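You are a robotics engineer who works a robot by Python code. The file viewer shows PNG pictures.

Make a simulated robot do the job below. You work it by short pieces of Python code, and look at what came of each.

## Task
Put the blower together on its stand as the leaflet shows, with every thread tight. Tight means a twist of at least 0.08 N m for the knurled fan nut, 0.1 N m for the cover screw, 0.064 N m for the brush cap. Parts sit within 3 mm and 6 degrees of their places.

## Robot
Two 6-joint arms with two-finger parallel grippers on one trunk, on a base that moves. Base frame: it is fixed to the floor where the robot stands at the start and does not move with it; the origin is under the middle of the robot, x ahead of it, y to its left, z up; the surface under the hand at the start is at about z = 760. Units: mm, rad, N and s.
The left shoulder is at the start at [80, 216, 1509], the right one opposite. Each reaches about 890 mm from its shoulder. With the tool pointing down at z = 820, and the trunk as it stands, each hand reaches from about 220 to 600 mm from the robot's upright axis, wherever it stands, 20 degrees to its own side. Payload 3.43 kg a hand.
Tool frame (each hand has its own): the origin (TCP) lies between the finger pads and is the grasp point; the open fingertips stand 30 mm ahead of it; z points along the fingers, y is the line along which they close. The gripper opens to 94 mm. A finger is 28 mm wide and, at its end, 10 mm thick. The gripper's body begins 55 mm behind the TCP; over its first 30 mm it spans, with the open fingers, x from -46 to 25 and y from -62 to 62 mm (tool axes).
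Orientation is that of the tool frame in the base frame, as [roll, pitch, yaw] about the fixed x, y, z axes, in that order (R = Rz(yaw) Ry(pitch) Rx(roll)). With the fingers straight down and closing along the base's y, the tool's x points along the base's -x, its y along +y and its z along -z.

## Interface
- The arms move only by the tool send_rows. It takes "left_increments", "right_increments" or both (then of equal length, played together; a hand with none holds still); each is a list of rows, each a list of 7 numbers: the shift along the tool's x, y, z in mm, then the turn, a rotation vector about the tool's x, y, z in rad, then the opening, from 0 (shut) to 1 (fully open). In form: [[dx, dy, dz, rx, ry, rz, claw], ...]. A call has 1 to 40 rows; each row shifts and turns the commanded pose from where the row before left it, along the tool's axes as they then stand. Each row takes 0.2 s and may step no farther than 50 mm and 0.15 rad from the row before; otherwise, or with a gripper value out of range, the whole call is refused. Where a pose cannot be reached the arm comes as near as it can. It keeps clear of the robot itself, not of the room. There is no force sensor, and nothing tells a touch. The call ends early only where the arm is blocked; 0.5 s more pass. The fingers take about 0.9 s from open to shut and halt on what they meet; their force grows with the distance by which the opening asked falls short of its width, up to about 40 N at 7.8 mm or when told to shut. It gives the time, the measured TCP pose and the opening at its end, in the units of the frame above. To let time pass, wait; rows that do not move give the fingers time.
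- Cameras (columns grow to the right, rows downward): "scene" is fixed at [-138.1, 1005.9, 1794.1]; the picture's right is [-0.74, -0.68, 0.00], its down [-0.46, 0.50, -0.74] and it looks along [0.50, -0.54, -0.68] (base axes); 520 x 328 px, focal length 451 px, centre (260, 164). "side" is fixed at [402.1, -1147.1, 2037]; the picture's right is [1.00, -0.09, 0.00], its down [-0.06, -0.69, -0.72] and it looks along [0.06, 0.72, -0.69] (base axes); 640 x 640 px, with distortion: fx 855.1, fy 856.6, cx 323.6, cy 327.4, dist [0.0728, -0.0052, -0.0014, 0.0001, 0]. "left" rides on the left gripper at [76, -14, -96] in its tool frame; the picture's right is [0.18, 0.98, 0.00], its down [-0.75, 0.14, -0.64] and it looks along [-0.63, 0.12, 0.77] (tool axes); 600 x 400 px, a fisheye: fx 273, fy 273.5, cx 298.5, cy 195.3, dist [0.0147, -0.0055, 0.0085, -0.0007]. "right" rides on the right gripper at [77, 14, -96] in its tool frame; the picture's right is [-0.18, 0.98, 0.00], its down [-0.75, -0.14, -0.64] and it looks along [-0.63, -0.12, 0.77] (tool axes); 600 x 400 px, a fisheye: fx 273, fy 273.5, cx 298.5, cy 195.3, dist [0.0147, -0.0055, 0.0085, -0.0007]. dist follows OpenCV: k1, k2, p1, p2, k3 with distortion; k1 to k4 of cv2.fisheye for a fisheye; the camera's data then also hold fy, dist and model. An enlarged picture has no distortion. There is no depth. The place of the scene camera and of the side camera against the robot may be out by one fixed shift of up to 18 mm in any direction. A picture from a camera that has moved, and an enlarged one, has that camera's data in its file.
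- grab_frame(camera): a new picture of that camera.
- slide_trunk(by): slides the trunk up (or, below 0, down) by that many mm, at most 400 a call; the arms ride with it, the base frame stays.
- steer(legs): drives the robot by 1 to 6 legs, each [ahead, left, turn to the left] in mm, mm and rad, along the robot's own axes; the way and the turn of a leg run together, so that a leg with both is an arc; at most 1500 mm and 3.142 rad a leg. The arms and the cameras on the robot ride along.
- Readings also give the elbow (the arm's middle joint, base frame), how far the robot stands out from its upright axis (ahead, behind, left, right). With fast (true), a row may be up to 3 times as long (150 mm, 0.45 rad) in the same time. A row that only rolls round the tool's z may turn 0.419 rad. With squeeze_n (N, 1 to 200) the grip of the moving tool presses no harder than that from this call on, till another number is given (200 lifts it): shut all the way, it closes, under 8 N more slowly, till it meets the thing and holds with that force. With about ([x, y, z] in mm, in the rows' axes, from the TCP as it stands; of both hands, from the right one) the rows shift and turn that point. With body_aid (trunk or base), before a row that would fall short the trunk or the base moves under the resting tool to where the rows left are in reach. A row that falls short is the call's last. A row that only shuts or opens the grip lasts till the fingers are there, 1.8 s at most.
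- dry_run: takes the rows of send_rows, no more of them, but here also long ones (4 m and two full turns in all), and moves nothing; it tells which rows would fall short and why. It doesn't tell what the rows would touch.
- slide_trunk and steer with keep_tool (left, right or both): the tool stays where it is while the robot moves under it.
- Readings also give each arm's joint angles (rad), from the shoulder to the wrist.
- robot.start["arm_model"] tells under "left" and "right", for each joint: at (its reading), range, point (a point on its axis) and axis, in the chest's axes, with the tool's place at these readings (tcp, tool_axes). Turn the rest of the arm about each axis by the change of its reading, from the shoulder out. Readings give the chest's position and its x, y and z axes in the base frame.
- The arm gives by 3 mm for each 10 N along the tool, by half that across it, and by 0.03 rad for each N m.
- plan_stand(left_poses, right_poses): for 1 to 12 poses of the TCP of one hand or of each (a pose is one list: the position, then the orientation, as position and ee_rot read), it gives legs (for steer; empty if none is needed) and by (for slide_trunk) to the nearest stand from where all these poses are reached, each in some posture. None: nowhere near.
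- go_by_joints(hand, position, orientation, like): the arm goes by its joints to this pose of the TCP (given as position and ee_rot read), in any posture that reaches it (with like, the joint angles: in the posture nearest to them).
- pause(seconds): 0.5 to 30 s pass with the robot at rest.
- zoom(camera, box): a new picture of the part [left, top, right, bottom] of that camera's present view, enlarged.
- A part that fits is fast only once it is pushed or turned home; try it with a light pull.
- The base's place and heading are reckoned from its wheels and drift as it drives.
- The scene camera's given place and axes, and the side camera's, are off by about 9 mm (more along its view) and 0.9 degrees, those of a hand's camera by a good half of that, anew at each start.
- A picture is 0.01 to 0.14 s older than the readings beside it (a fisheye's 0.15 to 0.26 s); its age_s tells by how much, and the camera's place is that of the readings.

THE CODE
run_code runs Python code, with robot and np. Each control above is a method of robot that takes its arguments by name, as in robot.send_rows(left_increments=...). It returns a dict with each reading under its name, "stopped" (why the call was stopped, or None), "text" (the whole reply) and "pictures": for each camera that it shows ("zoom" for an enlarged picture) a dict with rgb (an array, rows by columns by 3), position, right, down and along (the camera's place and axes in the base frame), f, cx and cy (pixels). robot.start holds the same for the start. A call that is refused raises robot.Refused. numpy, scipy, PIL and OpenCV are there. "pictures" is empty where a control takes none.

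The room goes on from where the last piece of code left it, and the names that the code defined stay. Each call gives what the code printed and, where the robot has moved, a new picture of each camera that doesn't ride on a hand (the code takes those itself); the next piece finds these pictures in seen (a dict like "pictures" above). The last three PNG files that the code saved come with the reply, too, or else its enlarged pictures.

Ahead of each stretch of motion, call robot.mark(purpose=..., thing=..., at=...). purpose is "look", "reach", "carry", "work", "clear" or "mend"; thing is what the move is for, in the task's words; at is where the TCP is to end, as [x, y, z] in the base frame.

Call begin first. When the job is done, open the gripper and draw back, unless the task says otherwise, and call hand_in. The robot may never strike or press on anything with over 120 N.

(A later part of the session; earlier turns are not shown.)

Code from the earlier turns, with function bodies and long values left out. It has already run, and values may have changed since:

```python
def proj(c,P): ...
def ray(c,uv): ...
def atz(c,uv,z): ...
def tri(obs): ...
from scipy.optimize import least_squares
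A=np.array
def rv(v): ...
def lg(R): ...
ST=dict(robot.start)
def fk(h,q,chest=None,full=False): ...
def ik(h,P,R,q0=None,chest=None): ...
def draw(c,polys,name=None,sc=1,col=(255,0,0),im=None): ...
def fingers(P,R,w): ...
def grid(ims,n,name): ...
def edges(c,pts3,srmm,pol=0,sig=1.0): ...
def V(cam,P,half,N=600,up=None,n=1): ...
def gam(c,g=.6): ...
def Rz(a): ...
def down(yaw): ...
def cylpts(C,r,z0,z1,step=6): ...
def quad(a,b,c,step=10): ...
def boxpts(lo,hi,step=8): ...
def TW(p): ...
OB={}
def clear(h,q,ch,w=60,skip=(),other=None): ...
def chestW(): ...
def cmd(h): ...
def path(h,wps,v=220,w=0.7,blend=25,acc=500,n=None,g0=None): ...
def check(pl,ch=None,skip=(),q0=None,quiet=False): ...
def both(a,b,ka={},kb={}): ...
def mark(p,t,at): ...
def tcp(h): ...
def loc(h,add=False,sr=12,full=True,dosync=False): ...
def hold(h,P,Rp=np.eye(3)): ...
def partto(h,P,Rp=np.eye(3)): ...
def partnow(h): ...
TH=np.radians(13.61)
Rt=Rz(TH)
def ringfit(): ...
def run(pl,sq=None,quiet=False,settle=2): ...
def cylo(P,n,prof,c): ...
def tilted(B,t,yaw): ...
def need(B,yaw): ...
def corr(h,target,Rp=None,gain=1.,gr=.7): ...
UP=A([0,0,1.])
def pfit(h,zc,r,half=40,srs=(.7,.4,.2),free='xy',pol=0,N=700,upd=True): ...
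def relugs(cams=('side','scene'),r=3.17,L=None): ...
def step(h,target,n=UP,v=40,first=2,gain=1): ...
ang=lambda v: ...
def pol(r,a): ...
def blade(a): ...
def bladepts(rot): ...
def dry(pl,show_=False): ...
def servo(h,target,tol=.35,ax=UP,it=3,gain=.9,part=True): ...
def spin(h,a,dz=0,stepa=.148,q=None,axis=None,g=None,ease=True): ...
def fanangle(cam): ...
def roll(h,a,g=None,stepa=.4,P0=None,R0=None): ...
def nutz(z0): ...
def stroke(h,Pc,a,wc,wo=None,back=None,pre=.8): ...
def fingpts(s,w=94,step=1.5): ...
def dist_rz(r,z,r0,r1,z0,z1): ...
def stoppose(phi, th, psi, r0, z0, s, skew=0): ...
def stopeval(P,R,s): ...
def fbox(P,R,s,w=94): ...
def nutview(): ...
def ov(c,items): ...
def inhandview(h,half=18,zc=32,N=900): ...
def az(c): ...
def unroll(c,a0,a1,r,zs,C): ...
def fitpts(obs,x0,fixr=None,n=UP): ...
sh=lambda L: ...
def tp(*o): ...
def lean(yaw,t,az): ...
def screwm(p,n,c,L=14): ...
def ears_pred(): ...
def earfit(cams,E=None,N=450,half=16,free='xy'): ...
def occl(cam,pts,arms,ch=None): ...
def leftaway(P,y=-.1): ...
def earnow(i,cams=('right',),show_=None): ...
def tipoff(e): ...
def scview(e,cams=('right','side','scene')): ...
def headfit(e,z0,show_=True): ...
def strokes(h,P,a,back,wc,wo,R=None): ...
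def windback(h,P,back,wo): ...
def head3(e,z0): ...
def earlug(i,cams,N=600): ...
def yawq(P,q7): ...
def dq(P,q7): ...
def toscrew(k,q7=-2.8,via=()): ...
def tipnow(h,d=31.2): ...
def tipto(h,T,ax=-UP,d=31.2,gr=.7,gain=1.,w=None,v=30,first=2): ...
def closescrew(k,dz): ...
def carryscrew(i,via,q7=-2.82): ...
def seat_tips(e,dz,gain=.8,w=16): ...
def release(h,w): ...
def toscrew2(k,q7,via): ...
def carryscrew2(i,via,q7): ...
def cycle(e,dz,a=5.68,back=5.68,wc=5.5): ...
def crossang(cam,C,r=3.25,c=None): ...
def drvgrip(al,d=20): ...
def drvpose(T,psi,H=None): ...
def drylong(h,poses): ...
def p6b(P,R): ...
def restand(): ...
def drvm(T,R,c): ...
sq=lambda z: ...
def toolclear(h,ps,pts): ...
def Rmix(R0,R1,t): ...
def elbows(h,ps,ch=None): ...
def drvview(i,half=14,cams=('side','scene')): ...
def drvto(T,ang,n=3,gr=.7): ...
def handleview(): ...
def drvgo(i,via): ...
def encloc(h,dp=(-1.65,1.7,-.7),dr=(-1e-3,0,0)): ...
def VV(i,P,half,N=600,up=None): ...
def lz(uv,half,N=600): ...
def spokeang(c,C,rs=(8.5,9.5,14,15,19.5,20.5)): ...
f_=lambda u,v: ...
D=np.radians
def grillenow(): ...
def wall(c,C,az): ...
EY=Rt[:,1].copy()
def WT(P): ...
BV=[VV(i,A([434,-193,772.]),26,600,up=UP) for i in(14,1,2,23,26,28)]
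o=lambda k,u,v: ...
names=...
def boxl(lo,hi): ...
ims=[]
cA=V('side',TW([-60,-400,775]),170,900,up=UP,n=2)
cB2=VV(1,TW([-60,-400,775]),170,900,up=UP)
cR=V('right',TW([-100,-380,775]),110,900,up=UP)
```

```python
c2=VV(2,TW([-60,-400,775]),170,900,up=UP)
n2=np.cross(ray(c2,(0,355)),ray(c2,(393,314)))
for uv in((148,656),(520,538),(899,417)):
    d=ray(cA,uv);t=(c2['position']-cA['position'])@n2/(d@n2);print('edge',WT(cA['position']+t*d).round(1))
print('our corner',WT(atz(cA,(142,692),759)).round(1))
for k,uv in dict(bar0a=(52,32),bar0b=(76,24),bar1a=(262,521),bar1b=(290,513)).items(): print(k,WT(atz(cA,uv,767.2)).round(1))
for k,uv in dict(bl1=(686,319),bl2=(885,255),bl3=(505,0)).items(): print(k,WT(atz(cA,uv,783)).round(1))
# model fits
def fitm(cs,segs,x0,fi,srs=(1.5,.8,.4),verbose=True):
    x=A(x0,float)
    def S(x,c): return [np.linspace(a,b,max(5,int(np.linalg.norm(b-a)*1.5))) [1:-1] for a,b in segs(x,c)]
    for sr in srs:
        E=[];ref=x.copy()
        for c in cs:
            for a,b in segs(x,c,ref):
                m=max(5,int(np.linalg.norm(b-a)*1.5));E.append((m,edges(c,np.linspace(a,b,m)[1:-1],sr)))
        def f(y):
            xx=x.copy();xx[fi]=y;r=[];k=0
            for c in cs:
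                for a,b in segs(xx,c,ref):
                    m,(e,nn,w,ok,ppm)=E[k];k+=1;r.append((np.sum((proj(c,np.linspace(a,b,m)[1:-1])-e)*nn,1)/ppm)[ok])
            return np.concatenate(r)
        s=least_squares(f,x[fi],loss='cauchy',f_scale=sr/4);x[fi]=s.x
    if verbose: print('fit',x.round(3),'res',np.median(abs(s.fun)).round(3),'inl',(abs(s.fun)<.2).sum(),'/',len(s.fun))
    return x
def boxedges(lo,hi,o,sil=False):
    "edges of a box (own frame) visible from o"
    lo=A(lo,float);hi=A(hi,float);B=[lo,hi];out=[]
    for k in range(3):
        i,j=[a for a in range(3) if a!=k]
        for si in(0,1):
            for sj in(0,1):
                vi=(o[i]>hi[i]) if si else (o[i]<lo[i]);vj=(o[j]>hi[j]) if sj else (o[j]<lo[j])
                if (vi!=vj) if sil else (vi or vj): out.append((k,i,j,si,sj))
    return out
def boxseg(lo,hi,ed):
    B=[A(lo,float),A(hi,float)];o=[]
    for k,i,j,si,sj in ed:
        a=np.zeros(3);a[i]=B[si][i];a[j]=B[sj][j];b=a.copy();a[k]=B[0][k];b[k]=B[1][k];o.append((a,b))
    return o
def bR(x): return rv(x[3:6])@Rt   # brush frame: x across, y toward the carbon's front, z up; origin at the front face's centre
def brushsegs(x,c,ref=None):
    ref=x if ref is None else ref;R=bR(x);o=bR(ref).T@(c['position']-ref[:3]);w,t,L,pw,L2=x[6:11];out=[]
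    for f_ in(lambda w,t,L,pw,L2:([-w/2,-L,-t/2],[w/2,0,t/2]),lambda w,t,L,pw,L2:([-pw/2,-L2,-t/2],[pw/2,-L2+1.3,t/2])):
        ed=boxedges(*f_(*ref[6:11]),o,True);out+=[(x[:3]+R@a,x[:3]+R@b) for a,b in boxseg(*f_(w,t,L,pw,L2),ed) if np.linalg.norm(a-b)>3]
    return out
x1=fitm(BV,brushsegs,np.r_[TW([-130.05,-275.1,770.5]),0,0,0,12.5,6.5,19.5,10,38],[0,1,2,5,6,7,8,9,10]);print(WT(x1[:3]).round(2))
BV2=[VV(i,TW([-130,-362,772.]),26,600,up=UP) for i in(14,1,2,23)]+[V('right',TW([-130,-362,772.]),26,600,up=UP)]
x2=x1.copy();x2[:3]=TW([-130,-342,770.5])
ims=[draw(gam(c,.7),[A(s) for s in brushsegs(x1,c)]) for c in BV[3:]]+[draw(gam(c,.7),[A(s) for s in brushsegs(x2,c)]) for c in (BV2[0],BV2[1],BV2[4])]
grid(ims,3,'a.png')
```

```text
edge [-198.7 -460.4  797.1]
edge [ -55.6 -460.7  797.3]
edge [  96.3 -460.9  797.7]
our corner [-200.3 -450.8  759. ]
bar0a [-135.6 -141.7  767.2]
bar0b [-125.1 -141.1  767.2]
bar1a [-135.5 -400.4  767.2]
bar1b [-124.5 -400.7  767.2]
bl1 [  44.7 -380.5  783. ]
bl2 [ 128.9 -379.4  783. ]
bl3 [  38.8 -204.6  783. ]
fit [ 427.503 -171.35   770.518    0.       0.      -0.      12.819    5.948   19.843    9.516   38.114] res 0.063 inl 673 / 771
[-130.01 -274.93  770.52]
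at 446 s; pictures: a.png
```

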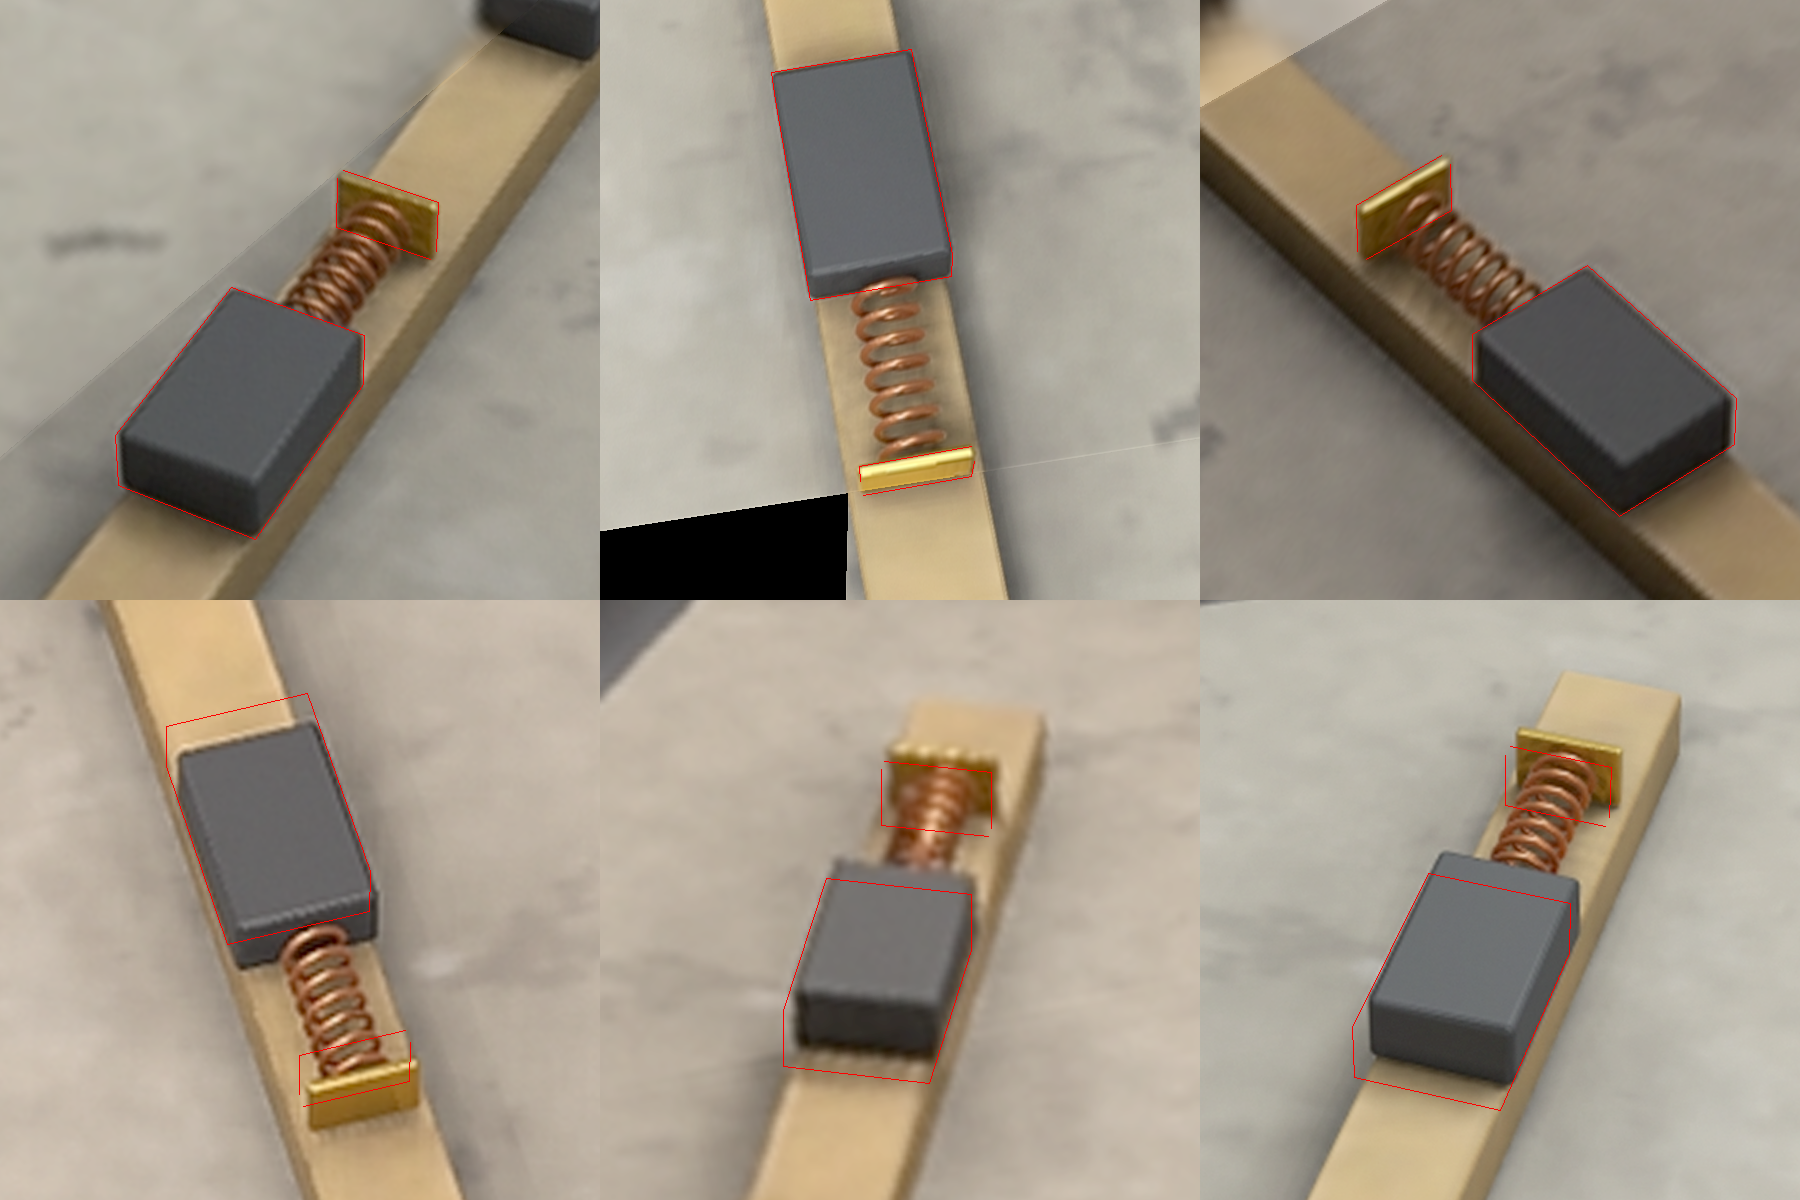

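```python
x2=x1.copy();x2[:3]=TW([-130,-345,770.5]);x2=fitm(BV2,brushsegs,x2,[0,1,2,5]);print(WT(x2[:3]).round(2))
BR1,BR2=x1.copy(),x2.copy()
def handpts(h,w):
    s=-1 if h=='left' else 1
    o=[boxpts([-25,-62,-103],[25,62,-55],5),boxpts([-46,-18,-103],[-25,18,-56],4),cylpts([0,0],39,-170,-100,7),boxpts([67,s*14-17,-126],[103,s*14+17,-86],5),boxpts([30,s*9-12,-142],[92,s*9+12,-108])]
    for k in(-1,1):
        o.append(boxpts([-14,k*(w/2+5)-5,14],[14,k*(w/2+5)+5,31],3));o.append(boxpts([-15,k*(w/2+8)-8,-55],[15,k*(w/2+8)+8,14],4))
    return np.vstack(o)
def robsph(h,q,ch):
    P,R,pts=fk(h,q,ch,True);S,E,W=pts[1],pts[3],pts[5]
    c=[S+(E-S)*t for t in np.linspace(.2,1,7)]+[pts[4]+(W-pts[4])*t for t in np.linspace(-.3,1,10)]
    return A(c),A([70]*6+[60]+[48]*9+[43]),P,R
OB['block']=TW(boxpts([36,-382,759],[130,-140,783],6))
OB['next']=TW(np.vstack([quad([-199,-460.6,797.5],[100,-460.6,797.5],[-199,-640,797.5],6),quad([-199,-460.6,797.5],[100,-460.6,797.5],[-199,-460.6,760],6)]))
OB['bar']=TW(boxpts([-135.5,-400.5,759],[-124.5,-141,767],3))
CAPA=A([467.8,-42.6,775]);CAPB=A([720,-25,775.])
OB['capA']=cylpts(CAPA,14,759,775,3);OB['capB']=cylpts(CAPB,14,759,775,3)
def Rlean(az,t,camup=True):
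    u=A([np.cos(az)*np.sin(t),np.sin(az)*np.sin(t),-np.cos(t)]);e=A([np.cos(az)*np.cos(t),np.sin(az)*np.cos(t),np.sin(t)])*(1 if camup else -1)
    return np.c_[e,np.cross(u,e),u]
AZP=TH+np.pi/2;AZM=TH-np.pi/2
def tipP(F,R,d=31.3): return A(F,float)-R[:,2]*d
tasks={'R1':('right',TW([-130,-341,799]),Rlean(AZP,0)),
'R2':('right',tipP(TW([-130,-285,779]),Rlean(AZP,D(63))),Rlean(AZP,D(63))),
'R3':('right',tipP(TW([0,-43,849]),Rlean(AZP,D(63))),Rlean(AZP,D(63))),
'R4':('right',TW([0,-100,841]),Rlean(AZP,D(90))),
'R5':('right',A([720,-25,795.]),down(0)),
'L4':('left',TW([0,100,841]),Rlean(AZM,D(90))),
'L4b':('left',TW([0,70,841]),Rlean(AZM,D(90))),
'L5':('left',A([467.8,-42.6,795.]),down(0))}
def bestik(h,P,R,ch):
    best=None
    for q5 in(-1.5,0,1.5):
        for q6 in(-1.5,1.5):
            for q7 in (-1.5,1.5):
                q,e=ik(h,P,R,[0,.3,0,1.2,q5,q6,q7],ch)
                if e<.05 and q[5]<0: return q,e
                if best is None or e<best[1]: best=(q,e)
    return best
print(chestW())
for bx,by,hd,cz in[(112,27,0,1390),(112,27,0,1360),(112,-10,0,1380),(112,0,D(8),1380),(130,0,0,1380)]:
    ch=(A([bx,by,cz],float),Rz(hd));print(bx,by,hd,cz)
    for k,(h,P,R) in tasks.items():
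        q,e=bestik(h,P,R,ch);E=fk(h,q,ch,True)[2][3]-ch[0];print('  ',k,round(e,1),q.round(2),int(np.hypot(*E[:2])))
```

```text
fit [ 443.931 -239.388  770.518    0.       0.      -0.      12.819    5.948   19.843    9.516   38.114] res 0.062 inl 511 / 615
[-130.05 -344.92  770.52]
(array([ -35.009,   26.611, 1509.   ]), array([[ 1.   , -0.004,  0.   ],
       [ 0.004,  1.   ,  0.   ],
       [-0.   , -0.   ,  1.   ]]))
112 27 0 1390
   R1 0.0 [ 0.18 -0.27  0.    1.88  0.   -1.6   1.15] 204
   R2 10.7 [ 0.59  0.07  0.    1.13 -2.4   2.01 -2.36] 283
   R3 0.0 [-0.19  0.04  0.    1.41  1.1  -1.56  1.45] 244
   R4 0.0 [-0.05  0.25  0.    0.73  1.47 -1.73  0.97] 293
   R5 0.0 [-0.3   0.72  0.    0.51  0.   -1.23  0.3 ] 361
   L4 0.0 [ 0.67 -0.02  0.    1.09  1.35 -1.95  1.02] 255
   L4b 0.0 [ 0.58 -0.05  0.    1.12  1.4  -1.87  1.04] 243
   L5 0.0 [-0.8   0.12  0.    1.46  0.   -1.58  0.8 ] 208
112 27 0 1360
   R1 0.0 [ 0.18 -0.28  0.    1.97  0.   -1.69  1.15] 204
   R2 29.8 [ 0.58  0.    0.    1.3  -2.35  2.01 -2.27] 261
   R3 0.0 [-0.19  0.03  0.    1.52  1.1  -1.61  1.53] 241
   R4 0.0 [-0.05  0.17  0.    0.96  1.49 -1.74  1.12] 275
   R5 0.0 [-0.3   0.64  0.    0.75  0.   -1.39  0.3 ] 346
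   L4 0.0 [ 0.67 -0.08  0.    1.26  1.4  -1.97  1.14] 237
   L4b 0.0 [ 0.58 -0.11  0.    1.29  1.44 -1.88  1.16] 228
   L5 0.0 [-0.8   0.11  0.    1.56  0.   -1.67  0.8 ] 208
112 -10 0 1380
   R1 0.0 [ 0.04 -0.29  0.    1.92  0.   -1.63  1.29] 213
   R2 3.9 [ 0.5  -0.    0.    1.26 -2.32  2.01 -2.25] 258
   R3 0.0 [-0.29  0.06  0.    1.42  1.1  -1.49  1.52] 241
   R4 0.0 [-0.15  0.24  0.    0.79  1.53 -1.65  1.03] 280
   R5 0.0 [-0.36  0.79  0.    0.4   0.   -1.19  0.36] 363
   L4 6.6 [ 0.76  0.02  0.    1.08  1.32 -2.01  1.04] 269
   L4b 0.0 [ 0.68 -0.01  0.    1.11  1.36 -1.96  1.06] 258
   L5 0.0 [-0.73  0.04  0.    1.58  0.   -1.63  0.73] 216
112 0 0.13962634015954636 1380
   R1 0.0 [ 0.29 -0.36  0.    1.97  0.   -1.61  1.19] 189
   R2 21.8 [ 0.74 -0.05  0.    1.31 -2.39  2.01 -2.32] 245
   R3 0.0 [-0.11 -0.04  0.    1.53  1.1  -1.53  1.51] 236
   R4 0.0 [ 0.04  0.12  0.    0.95  1.5  -1.7   1.07] 271
   R5 0.0 [-0.2   0.56  0.    0.83  0.   -1.39  0.34] 344
   L4 0.0 [ 0.52  0.06  0.    1.03  1.37 -1.94  1.05] 278
   L4b 0.0 [ 0.43  0.03  0.    1.07  1.41 -1.87  1.07] 265
   L5 0.0 [-0.86  0.14  0.    1.46  0.   -1.6   0.72] 202
130 0 0 1380
   R1 0.0 [ 0.09 -0.34  0.    1.95  0.   -1.62  1.25] 208
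   R2 13.2 [ 0.55 -0.04  0.    1.3  -2.35  2.01 -2.28] 247
   R3 0.0 [-0.27  0.    0.    1.49  1.1  -1.5   1.52] 236
   R4 0.0 [-0.13  0.16  0.    0.9   1.52 -1.67  1.06] 267
   R5 0.0 [-0.36  0.64  0.    0.7   0.   -1.33  0.36] 335
   L4 10.4 [ 0.77 -0.05  0.    1.16  1.32 -2.01  1.05] 247
   L4b 0.0 [ 0.69 -0.07  0.    1.18  1.36 -1.97  1.06] 240
   L5 0.0 [-0.79  0.02  0.    1.6   0.   -1.63  0.79] 214
at 446 s; pictures: none, as the robot has not moved
```

```python
Q0={'R1':[.18,-.27,0,1.88,0,-1.6,1.15],'R2':[.59,.07,0,1.13,2.4,-1.9,.78],'R3':[-.19,.04,0,1.41,1.1,-1.56,1.45],'R4':[-.05,.25,0,.73,1.47,-1.73,.97],'R5':[-.3,.72,0,.51,0,-1.23,.3],'L4':[.67,0,0,1.09,1.35,-1.95,1.02],'L5':[-.8,.12,0,1.46,0,-1.58,.8]}
Q0['R2']=[.59,.07,0,1.13,.75,-1.9,.78]
for bx,by,cz in[(112,27,1440),(112,27,1420),(112,10,1410),(125,10,1410),(112,0,1400),(112,10,1400),(112,10,1440),(112,10,1460)]:
    ch=(A([bx,by,cz],float),np.eye(3));s=''
    for k in('R2','R4','R5','L4'):
        h,P,R=tasks[k];q,e=ik(h,P,R,Q0[k],ch);s+=f' | {k} e{e:.0f} q4 {q[3]:.2f} q6 {q[5]:.2f}'
    print(bx,by,cz,s)
print(ST['left_joint angles'],ST['right_joint angles'])
```

```text
112 27 1440  | R2 e0 q4 0.81 q6 -1.88 | R4 e14 q4 0.22 q6 -1.64 | R5 e18 q4 0.22 q6 -0.95 | L4 e0 q4 0.69 q6 -1.88
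112 27 1420  | R2 e0 q4 0.96 q6 -1.96 | R4 e2 q4 0.22 q6 -1.68 | R5 e8 q4 0.22 q6 -1.01 | L4 e0 q4 0.88 q6 -1.92
112 10 1410  | R2 e0 q4 1.06 q6 -1.97 | R4 e0 q4 0.45 q6 -1.67 | R5 e7 q4 0.22 q6 -1.03 | L4 e0 q4 0.91 q6 -1.96
125 10 1410  | R2 e0 q4 1.10 q6 -1.99 | R4 e0 q4 0.58 q6 -1.68 | R5 e0 q4 0.32 q6 -1.10 | L4 e0 q4 0.95 q6 -1.99
112 0 1400  | R2 e0 q4 1.14 q6 -1.99 | R4 e0 q4 0.60 q6 -1.66 | R5 e4 q4 0.22 q6 -1.05 | L4 e0 q4 0.96 q6 -1.99
112 10 1400  | R2 e0 q4 1.12 q6 -2.00 | R4 e0 q4 0.61 q6 -1.68 | R5 e2 q4 0.22 q6 -1.06 | L4 e0 q4 0.98 q6 -1.97
112 10 1440  | R2 e0 q4 0.85 q6 -1.87 | R4 e15 q4 0.22 q6 -1.61 | R5 e21 q4 0.22 q6 -0.94 | L4 e0 q4 0.62 q6 -1.91
112 10 1460  | R2 e0 q4 0.67 q6 -1.78 | R4 e26 q4 0.22 q6 -1.56 | R5 e32 q4 0.22 q6 -0.89 | L4 e3 q4 0.22 q6 -1.81
[-0.257, 0.318, 0.0, 1.524, 0.002, -1.847, 0.489] [-0.187, -0.065, 0.0, 1.602, 0.003, -1.536, 0.991]
at 446 s; pictures: none, as the robot has not moved
```

```python
RL90=Rlean(AZM,D(90));RR0=Rlean(AZP,0)
HOV=TW([-165,-60,935])   # the carbon's front at the pass
P0,R0=cmd('left')
wl=[(P0+[0,0,19],None,None),([425,122,1036],Rmix(R0,RL90,.12),60),([345,125,1000],Rmix(R0,RL90,.55),40),(HOV+EY*(31.5+14+40),RL90,26)]
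PR1=TW([-130.05,-340,766.6+31.2])
wr=[(PR1+[0,0,40],RR0,25),(PR1+[0,0,12],None,None)]
pl=both(wl,wr,dict(v=200,blend=14),dict(v=200,blend=14))
check(pl);print(elbows('left',pl['left']));print(dry(pl)['text'][:300])
q=A(ST['left_joint angles'])
for P,R,g in pl['left']:
    q,_=ik('left',P,R,q);c=clear('left',q,chestW(),g);print(P.round(0),q.round(2),{k:round(v) for k,v in c.items() if v<50})
```

```text
left rows 18 ikerr (0.0, 17) margin (0.03, 5) dq 0.12 q [ 0.29 -0.1   0.    1.07  1.54 -1.61  0.97] {'housing': (7, 0)}
right rows 18 ikerr (0.0, 17) margin (0.48, 5) dq 0.06 q [ 0.12  0.23  0.    0.97  0.   -1.2   1.22] {'bar': (13, 17), 'table': (19, 17)}
[(220, 180, -333), (210, 183, -337), (186, 192, -347), (170, 199, -352), (160, 205, -354), (149, 210, -357), (136, 214, -359), (122, 217, -361), (109, 218, -362), (95, 218, -363), (89, 217, -363), (85, 217, -364), (81, 216, -364), (79, 215, -364), (77, 215, -364), (77, 215, -364), (78, 215, -364), (78, 215, -364)]
every row is in reach
[ 489.  128. 1025.] [-0.25  0.31  0.    1.54  0.01 -1.86  0.48] {'housing': 7}
[ 473.  127. 1035.] [-0.24  0.28  0.    1.62  0.06 -1.92  0.53] {'housing': 8}
[ 438.  123. 1036.] [-0.21  0.21  0.    1.72  0.18 -1.97  0.63] {'housing': 17}
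[ 418.  122. 1033.] [-0.17  0.16  0.    1.75  0.29 -1.98  0.71] {'housing': 11}
[ 405.  123. 1027.] [-0.12  0.13  0.    1.75  0.41 -1.97  0.77] {'housing': 12}
[ 393.  123. 1022.] [-0.07  0.1   0.    1.75  0.52 -1.95  0.83] {'housing': 24}
[ 381.  124. 1016.] [-0.02  0.06  0.    1.73  0.62 -1.93  0.88] {'housing': 30}
[ 369.  124. 1011.] [ 0.03  0.02  0.    1.72  0.72 -1.91  0.92] {'housing': 35}
[ 357.  125. 1006.] [ 0.08 -0.01  0.    1.7   0.82 -1.88  0.96] {'housing': 39}
[ 346.  125. 1000.] [ 0.12 -0.05  0.    1.67  0.91 -1.85  0.98] {'housing': 38}
[342. 123. 991.] [ 0.16 -0.07  0.    1.6   1.   -1.82  1.  ] {'housing': 33}
[339. 121. 981.] [ 0.2  -0.08  0.    1.53  1.08 -1.78  1.01] {'housing': 23}
[335. 120. 972.] [ 0.23 -0.09  0.    1.45  1.17 -1.74  1.01] {'housing': 18}
[332. 118. 963.] [ 0.25 -0.1   0.    1.36  1.26 -1.7   1.01] {'housing': 16}
[329. 116. 953.] [ 0.27 -0.1   0.    1.27  1.35 -1.67  1.  ] {'housing': 16}
[326. 114. 944.] [ 0.28 -0.1   0.    1.17  1.44 -1.64  0.99] {'housing': 28}
[324. 113. 937.] [ 0.29 -0.1   0.    1.09  1.51 -1.62  0.97] {'housing': 35}
[323. 112. 935.] [ 0.29 -0.1   0.    1.07  1.54 -1.62  0.97] {'housing': 37}
at 446 s; pictures: scene, side
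```

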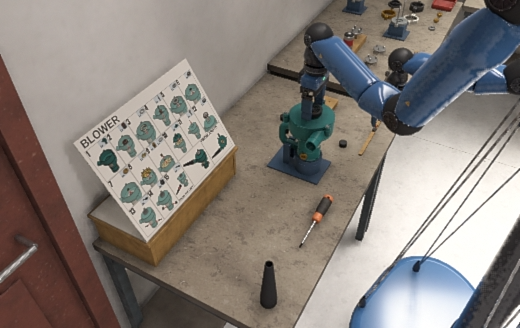

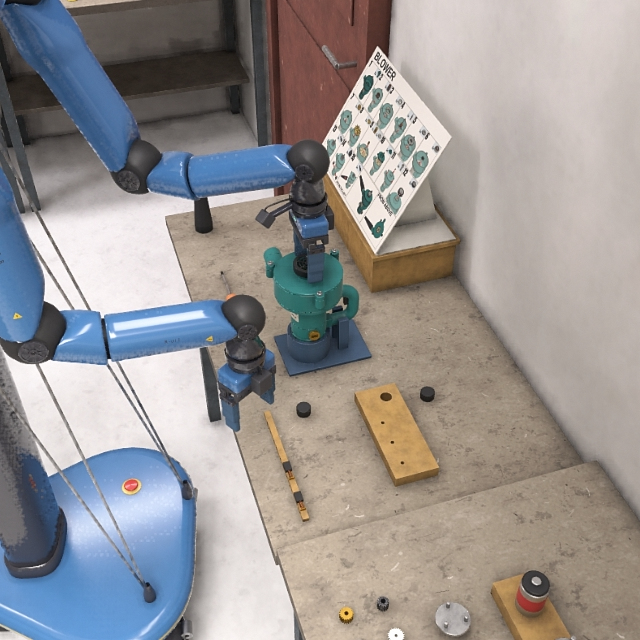

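```python
wl=[(P0+[0,0,19],None,None),([425,122,1036],Rmix(R0,RL90,.12),72),([341,125,1000],Rmix(R0,RL90,.55),44),(HOV+EY*(31.5+14+40),RL90,26)]
pl=both(wl,wr,dict(v=200,blend=12),dict(v=200,blend=14))
mark('reach','brush',PR1)
run(pl,settle=3)
loc('right');loc('left')
def brushl(x):
    R=bR(x);return [l@R.T+x[:3] for l in boxl([-6.5,-20,-3.5],[6.5,0,3.5])+boxl([-5,-38,-3.2],[5,-36.8,3.2])]
c=V('right',BR2[:3]-10*EY,32,900);xx=fitm([c],brushsegs,BR2,[0,1,5]);print(WT(xx[:3]).round(2))
P,R=tcp('right');print('tip',WT(P+R[:,2]*31.2).round(2))
grid([draw(gam(c,.7),brushl(BR2)+fingers(P,R,ST['right_grip_width'])),V('side',BR2[:3]-10*EY,32,900)],2,'a.png')
```

```text
left t 451.7 pos [324.9 111.7 937.6] err [ 2.1 -0.7  2.6] [ 4. -1.  1.] w 26.3 q [ 0.28 -0.11  0.    1.1   1.54 -1.61  0.99] chest z 1509.0
right t 451.7 pos [ 443.5 -233.4  807.2] err [ 0.8  1.2 -2.6] [2. 2. 3.] w 24.5 q [ 0.12  0.24  0.    0.96  0.   -1.2   1.22] chest z 1509.0
loc right (60, 0.1, array([0.06, 0.07, 0.13])) d [-0.52 -0.63  2.07] [-1.4  0.2 -0.2] tcp [ 443.34 -234.32  809.21] -cmd [ 0.57  0.28 -0.59] [0.5 3.2 3.9]
loc left (111, 0.11, array([0.1 , 0.07, 0.1 ])) d [-2.66 -1.47 -1.08] [-0.9  0.9 -1. ] tcp [323.54 113.49 937.  ] -cmd [0.73 1.08 2.  ] [ 1.  -0.2  2.6]
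fit [ 443.977 -239.293  770.518    0.       0.      -0.007   12.819    5.948   19.843    9.516   38.114] res 0.097 inl 100 / 118
[-129.99 -344.84  770.52]
tip [-129.53 -339.82  778.01]
at 452 s; pictures: scene, side, a.png
```

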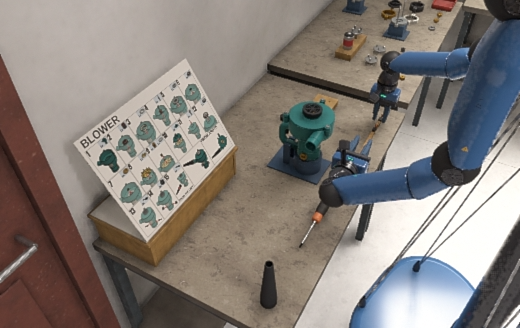

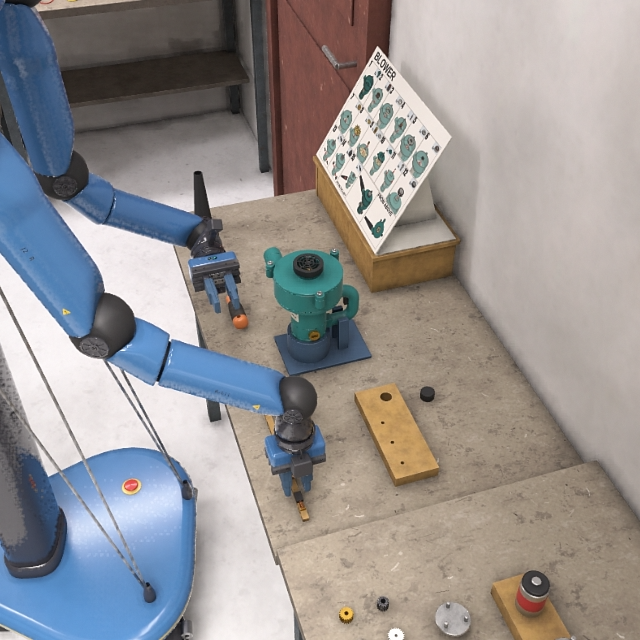

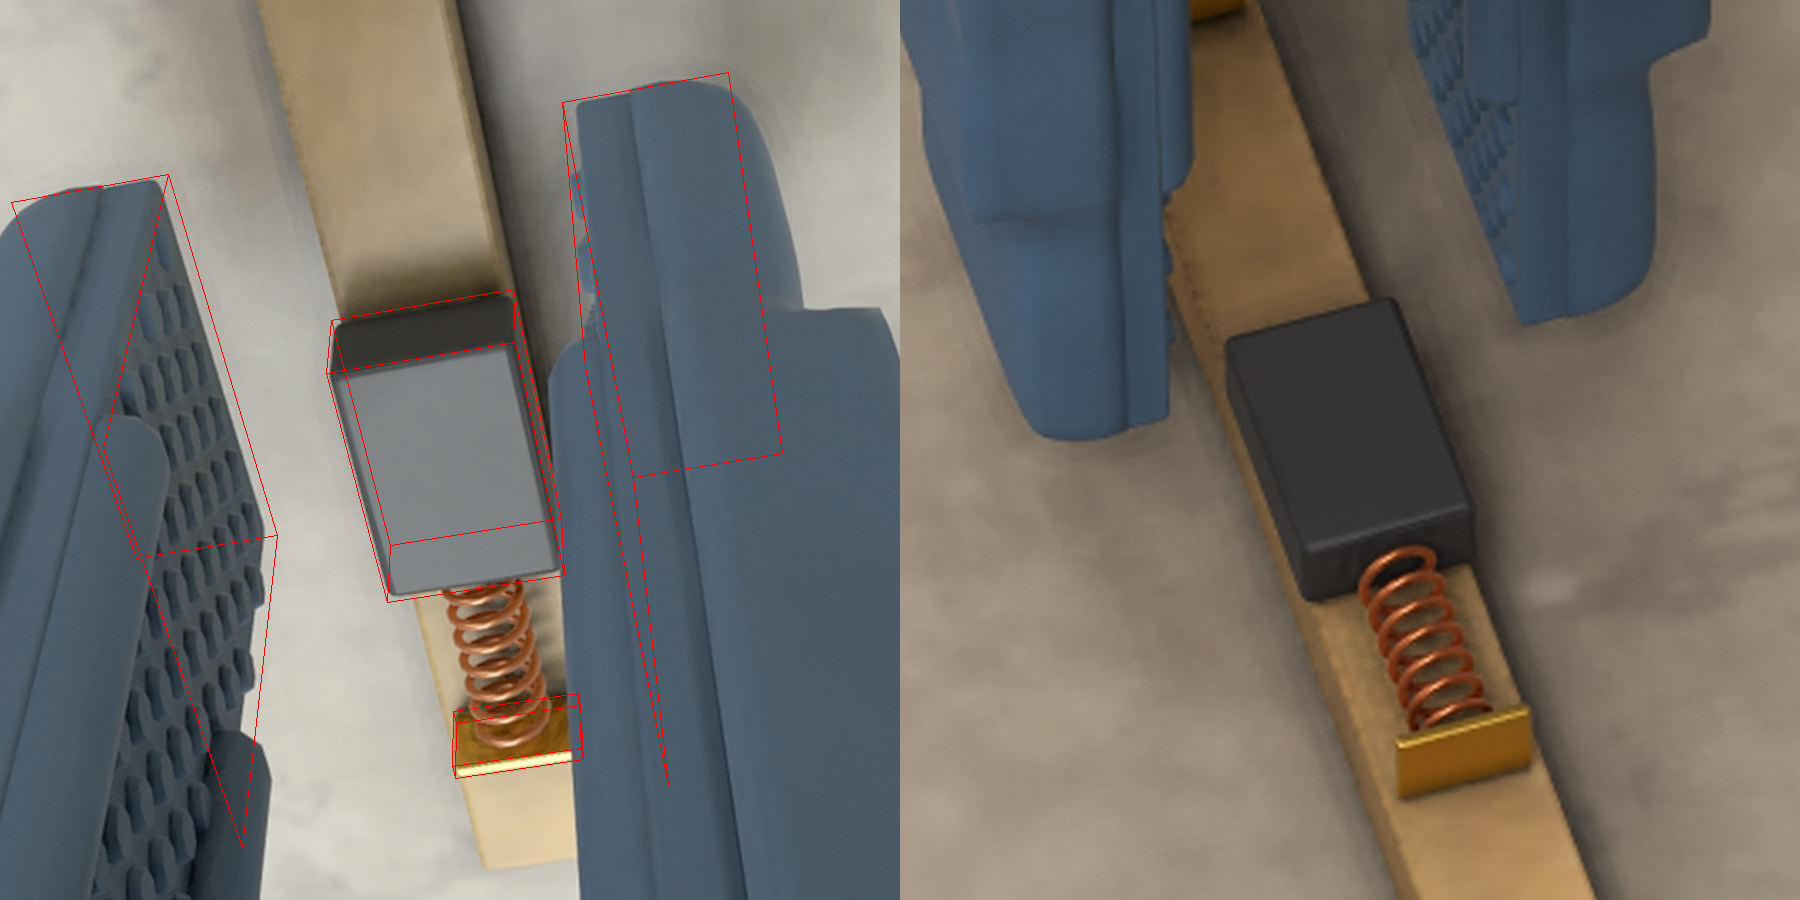

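```python
ps=tipto('right',TW([-130.03,-339.9,766.3]),d=30,w=21,gain=.8,v=40)
P,R,_=ps[-1];ps+=[(P,R,14.5),(P,R,9),(P,R,9)]
run({'right':ps},sq=200,settle=2)
loc('right')
cs=[V('right',BR2[:3]-14*EY,32,900),V('side',BR2[:3]-14*EY,32,900)]
P,R=tcp('right');print('tip',WT(P+R[:,2]*30).round(2))
grid([draw(gam(c,.7),brushl(BR2)+fingers(P,R,ST['right_grip_width'])) for c in cs],2,'a.png')
```

```text
right t 454.0 pos [ 444.1 -236.   794.3] err [ 1.8 -1.3 -2.6] [-6. -3.  5.] w 12.4 q [ 0.12  0.26  0.    0.89 -0.   -1.14  1.22] chest z 1509.0
loc right (61, 0.07, array([0.06, 0.07, 0.13])) d [-2.06  0.28  0.08] [-0.7  1.2  0.5] tcp [ 442.79 -234.81  795.82] -cmd [ 0.44 -0.05 -1.08] [-5.6 -0.7  3.3]
tip [-130.04 -340.4   765.82]
at 454 s; pictures: scene, side, a.png
```

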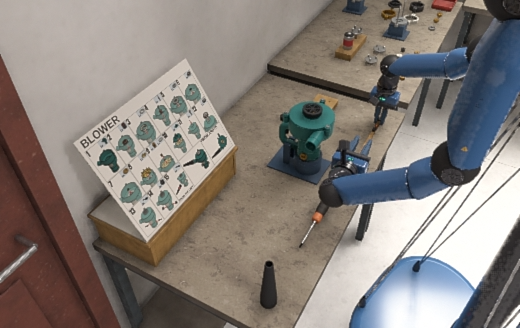

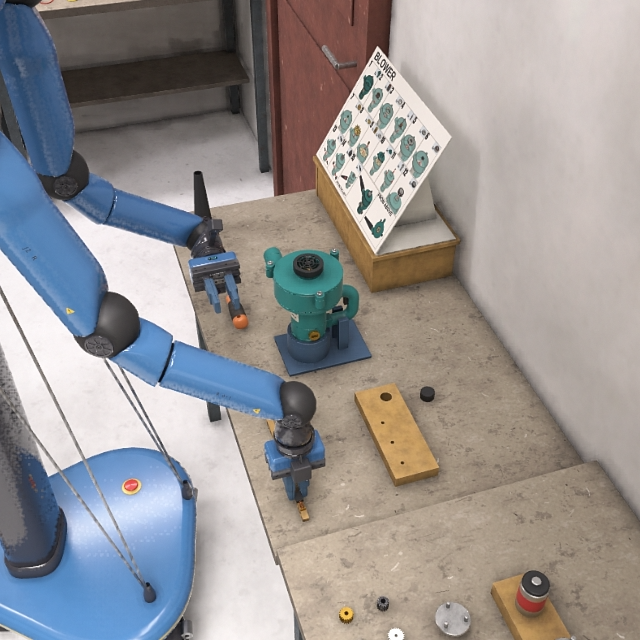

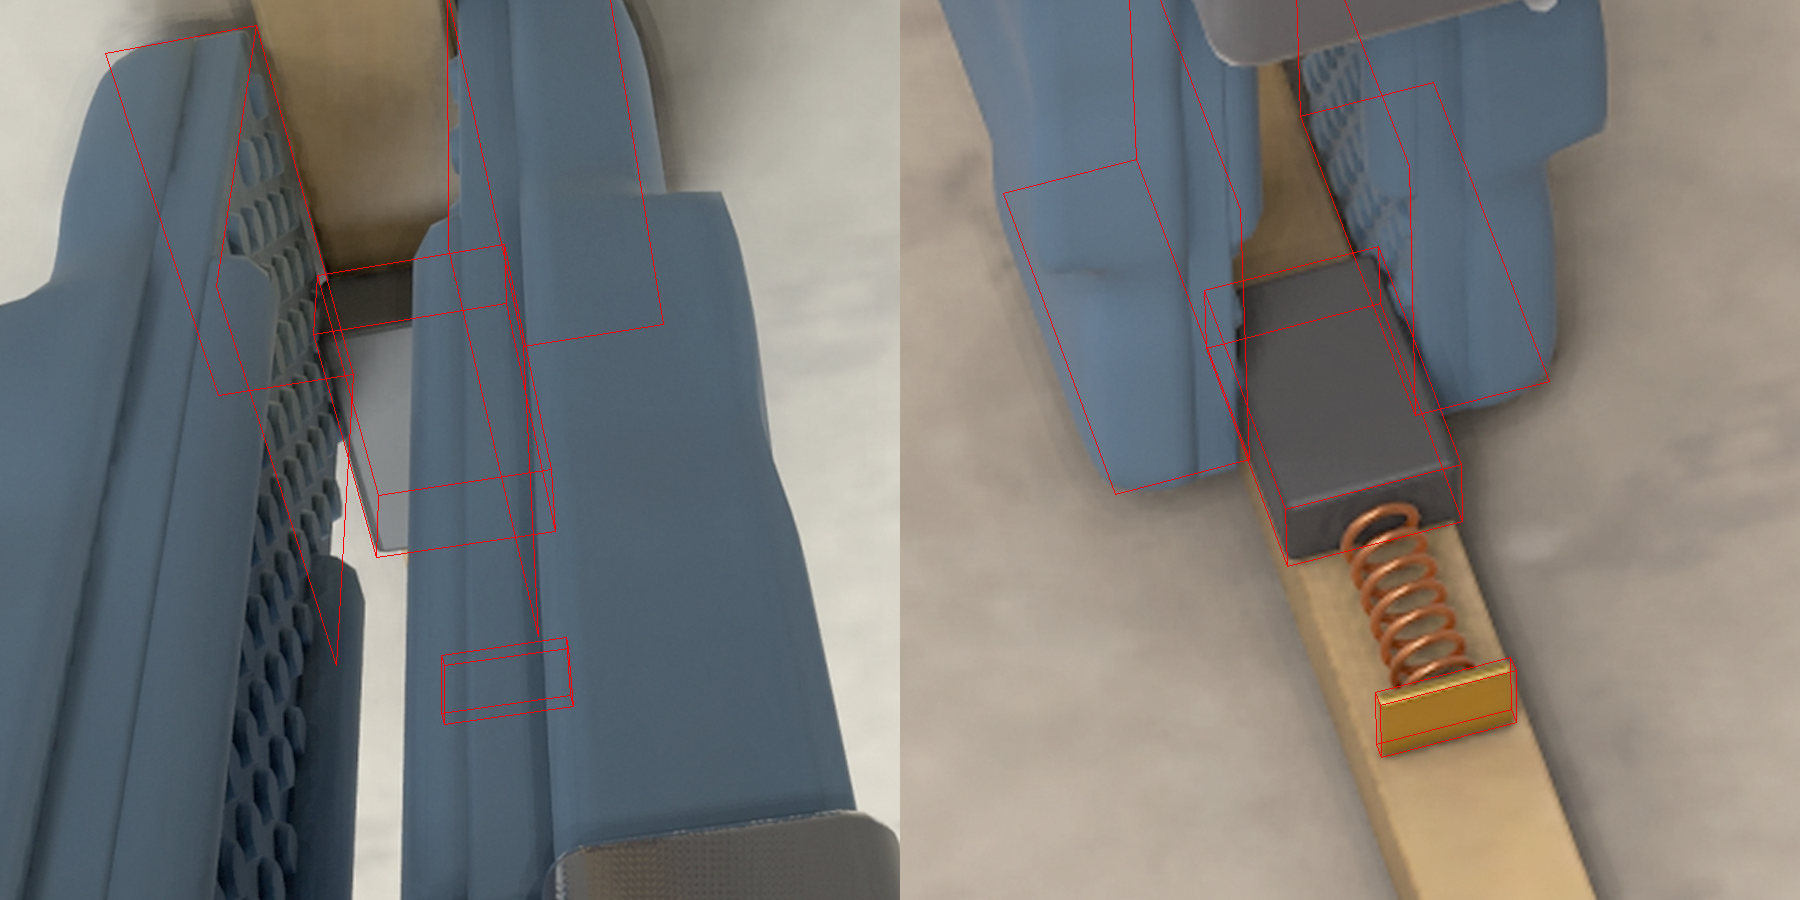

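```python
hold('right',BR2[:3],Rt)
RB_=Rz(np.pi)@Rt
P0,R0=cmd('right');Pe,Re=partto('right',HOV,RB_)
wr=[(P0+[0,0,28],None,None),(P0+(Pe-P0)*.4+[0,0,28],Rz(D(70))@R0,None),(P0+(Pe-P0)*.78+[0,0,18],Rz(D(140))@R0,None),(Pe,Re,None)]
pl={'right':path('right',wr,v=200,blend=14)}
check(pl);print(elbows('right',pl['right'])[-3:]);print(dry(pl)['text'][:200])
```

```text
hold right [-4.56 -0.02 25.33] [-0.006  0.001 -1.   ]
right rows 26 ikerr (0.0, 25) margin (0.27, 5) dq 0.12 q [-0.61  0.03  0.    1.71  0.01 -1.74 -1.19] {'bar': (8, 0), 'table': (16, 0), 'other': (42, 25)}
[(117, -190, -361), (118, -188, -361), (118, -187, -361)]
every row is in reach
at 454 s; pictures: scene, side
```

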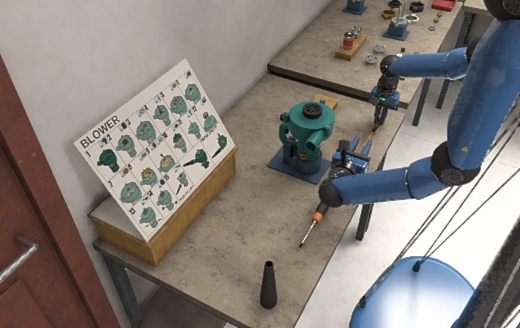

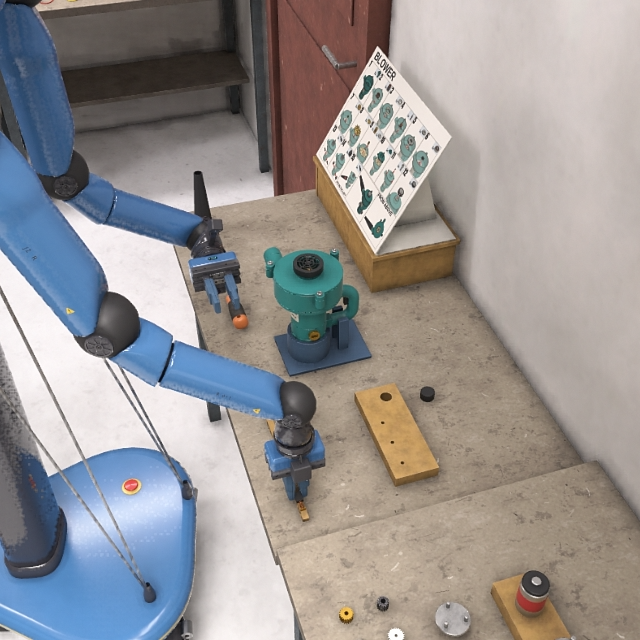

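```python
mark('carry','brush',Pe)
run(pl,settle=3)
loc('right');loc('left')
def bx(P,R): return np.r_[P,lg(R@Rt.T),BR1[6:]]
Pb,Rb=partnow('right');xb=bx(Pb,Rb);print(WT(Pb).round(2),(Rt.T@Rb).round(3))
cs=[V(c,Pb+14*EY,36,600,up=UP if c in('side','scene') else None) for c in('right','left','side','scene')]
grid([draw(gam(c,.7),brushl(xb)) for c in cs]+[V('side',TW([-130,-300,770]),110,600)],3,'a.png')
```

```text
right t 459.9 pos [344.8  22.4 959. ] err [ 0.7 -2.3 -1.3] [ 3. -1. -2.] w 12.4 q [-0.61  0.03  0.    1.71  0.01 -1.74 -1.2 ] chest z 1509.0
loc right (138, 0.07, array([0.06, 0.09, 0.1 ])) d [-0.75 -1.7  -0.4 ] [-1.7 -0.4  2.2] tcp [343.19  23.58 959.15] -cmd [-0.88 -1.15 -1.15] [ 0.5 -1.2 -0.5]
loc left (116, 0.11, array([0.11, 0.07, 0.11])) d [-2.75 -1.6  -1.13] [-0.7  0.8 -0.9] tcp [323.56 113.55 936.77] -cmd [0.75 1.14 1.77] [ 1.  -0.4  2.6]
[-166.09  -60.9   933.85] [[-1.    -0.001 -0.001]
 [ 0.001 -1.    -0.   ]
 [-0.001 -0.     1.   ]]
at 460 s; pictures: scene, side, a.png
```

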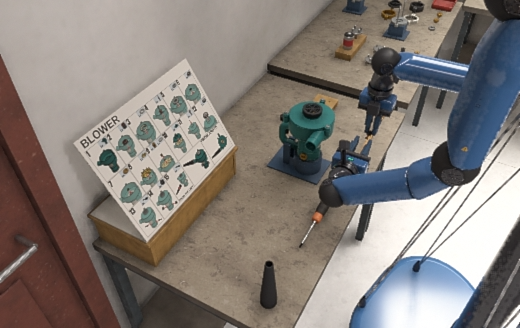

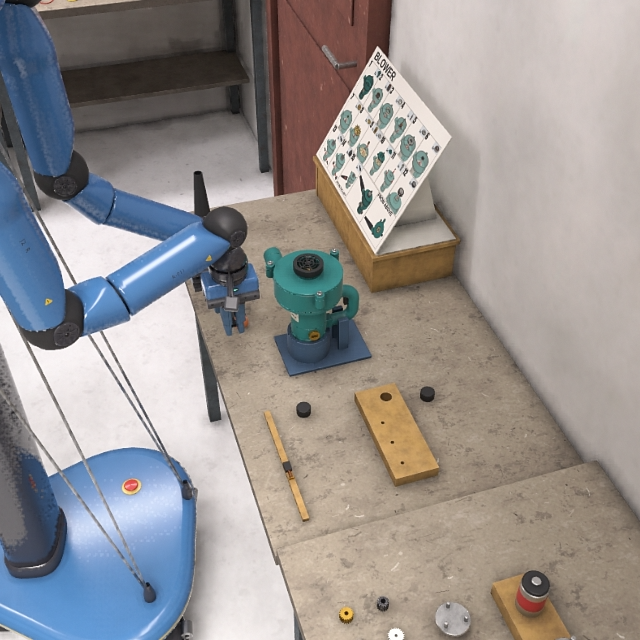

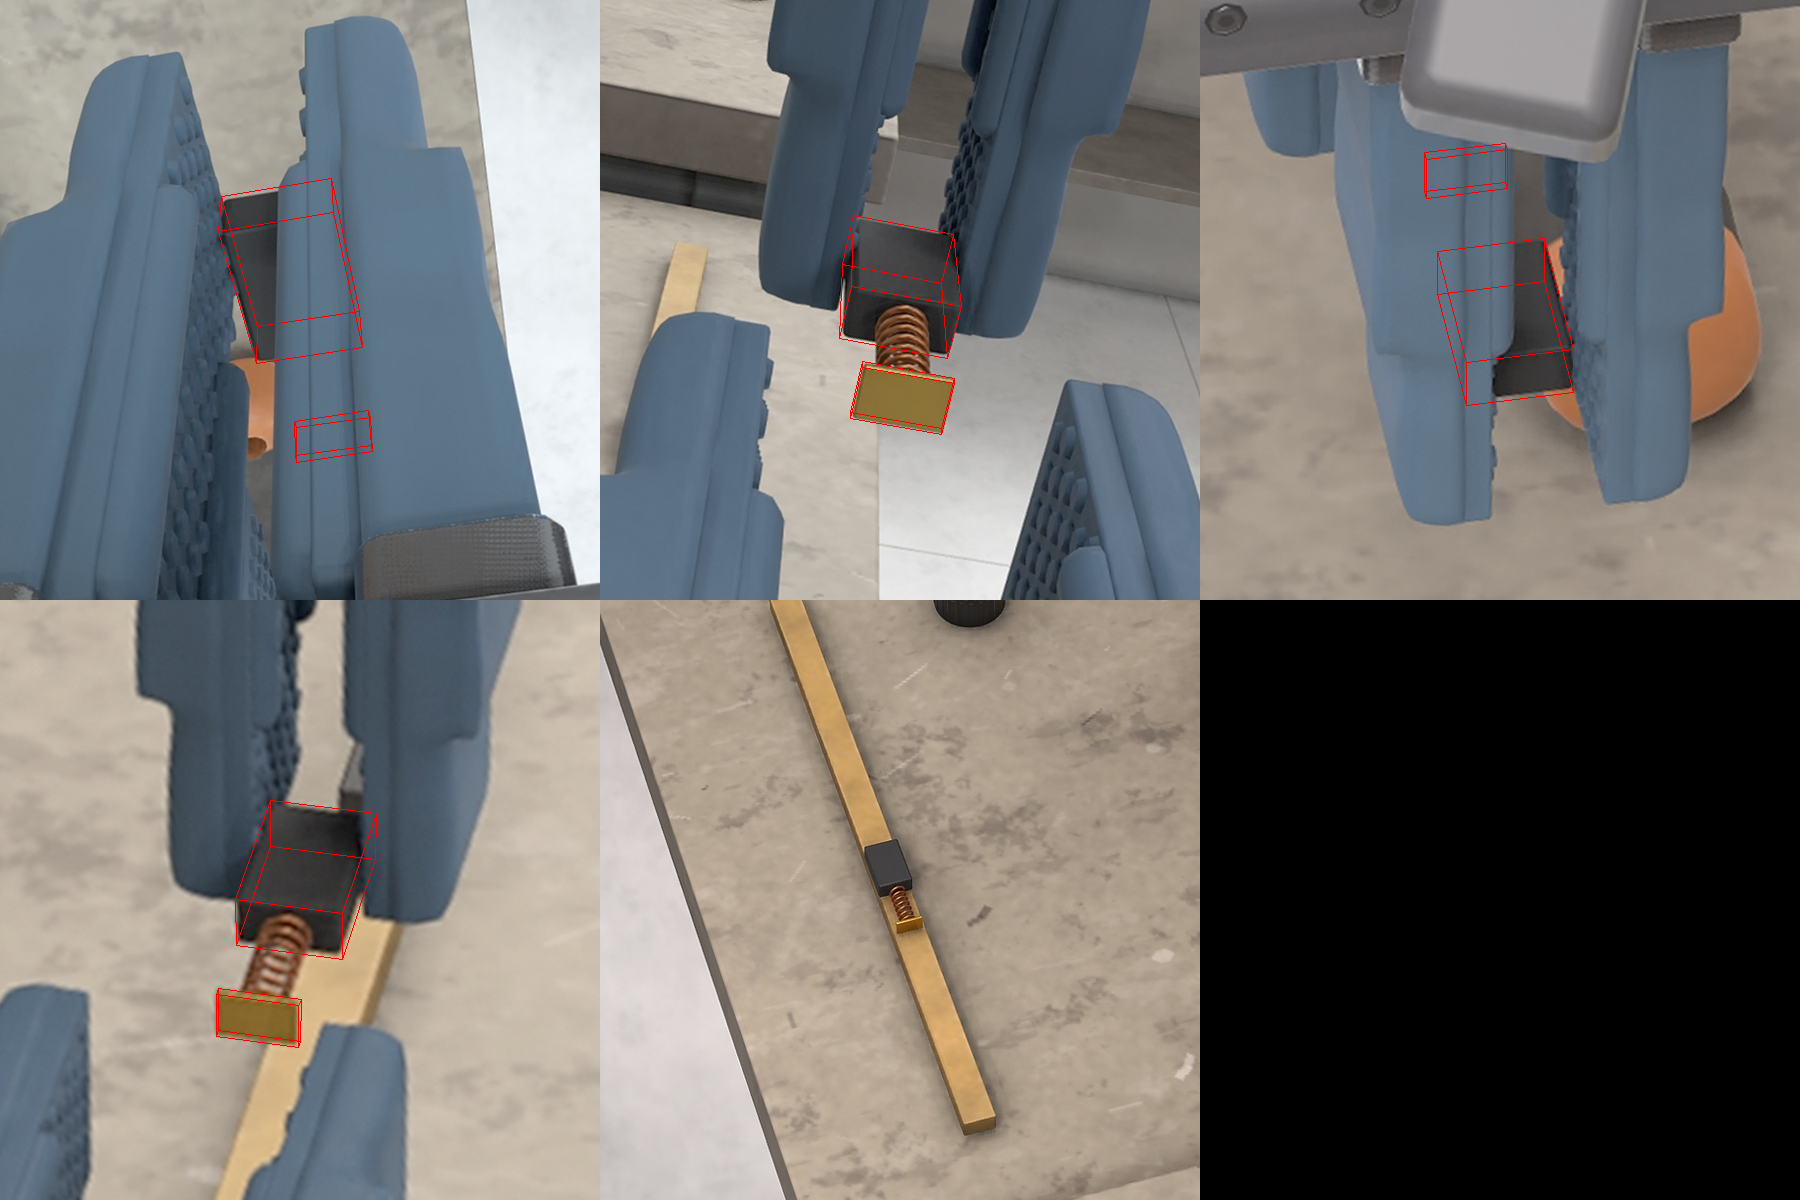

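```python
T_=Pb+13.6*EY-[0,0,6]
mark('reach','brush',T_+30*EY)
ps=tipto('left',T_,ax=-EY,d=30,w=22,gain=.9,v=70,first=15)
run({'left':ps},settle=3)
loc('left');loc('right');Pb,Rb=partnow('right');xb=bx(Pb,Rb)
P,R=tcp('left');print('brush front in left tool',(R.T@(Pb-P)).round(2),(R.T@Rb).round(3))
cs=[V(c,Pb+14*EY,36,600,up=UP if c in('side','scene') else None) for c in('right','left','scene')]
grid([draw(gam(c,.7),brushl(xb)) for c in cs],3,'a.png')
```

```text
left t 461.4 pos [333.4  68.7 929.3] err [ 2.1 -0.8  2.3] [ 1. -0.  5.] w 22.4 q [ 0.1  -0.09  0.    1.04  1.65 -1.46  0.95] chest z 1509.0
loc left (110, 0.13, array([0.14, 0.09, 0.17])) d [-2.19 -0.94 -2.14] [ 0.1  0.4 -0. ] tcp [332.05  70.49 928.47] -cmd [0.8  1.03 1.49] [ 1.2 -0.7  4.3]
loc right (139, 0.08, array([0.07, 0.11, 0.12])) d [-0.52 -1.66 -0.42] [-1.1  0.4  1.3] tcp [343.37  23.43 959.13] -cmd [-0.69 -1.3  -1.17] [ 1.1 -0.4 -2.2]
brush front in left tool [ 5.38  0.17 43.65] [[ 0.    -0.001  1.   ]
 [ 1.     0.005 -0.   ]
 [-0.005  1.     0.001]]
at 461 s; pictures: scene, side, a.png
```

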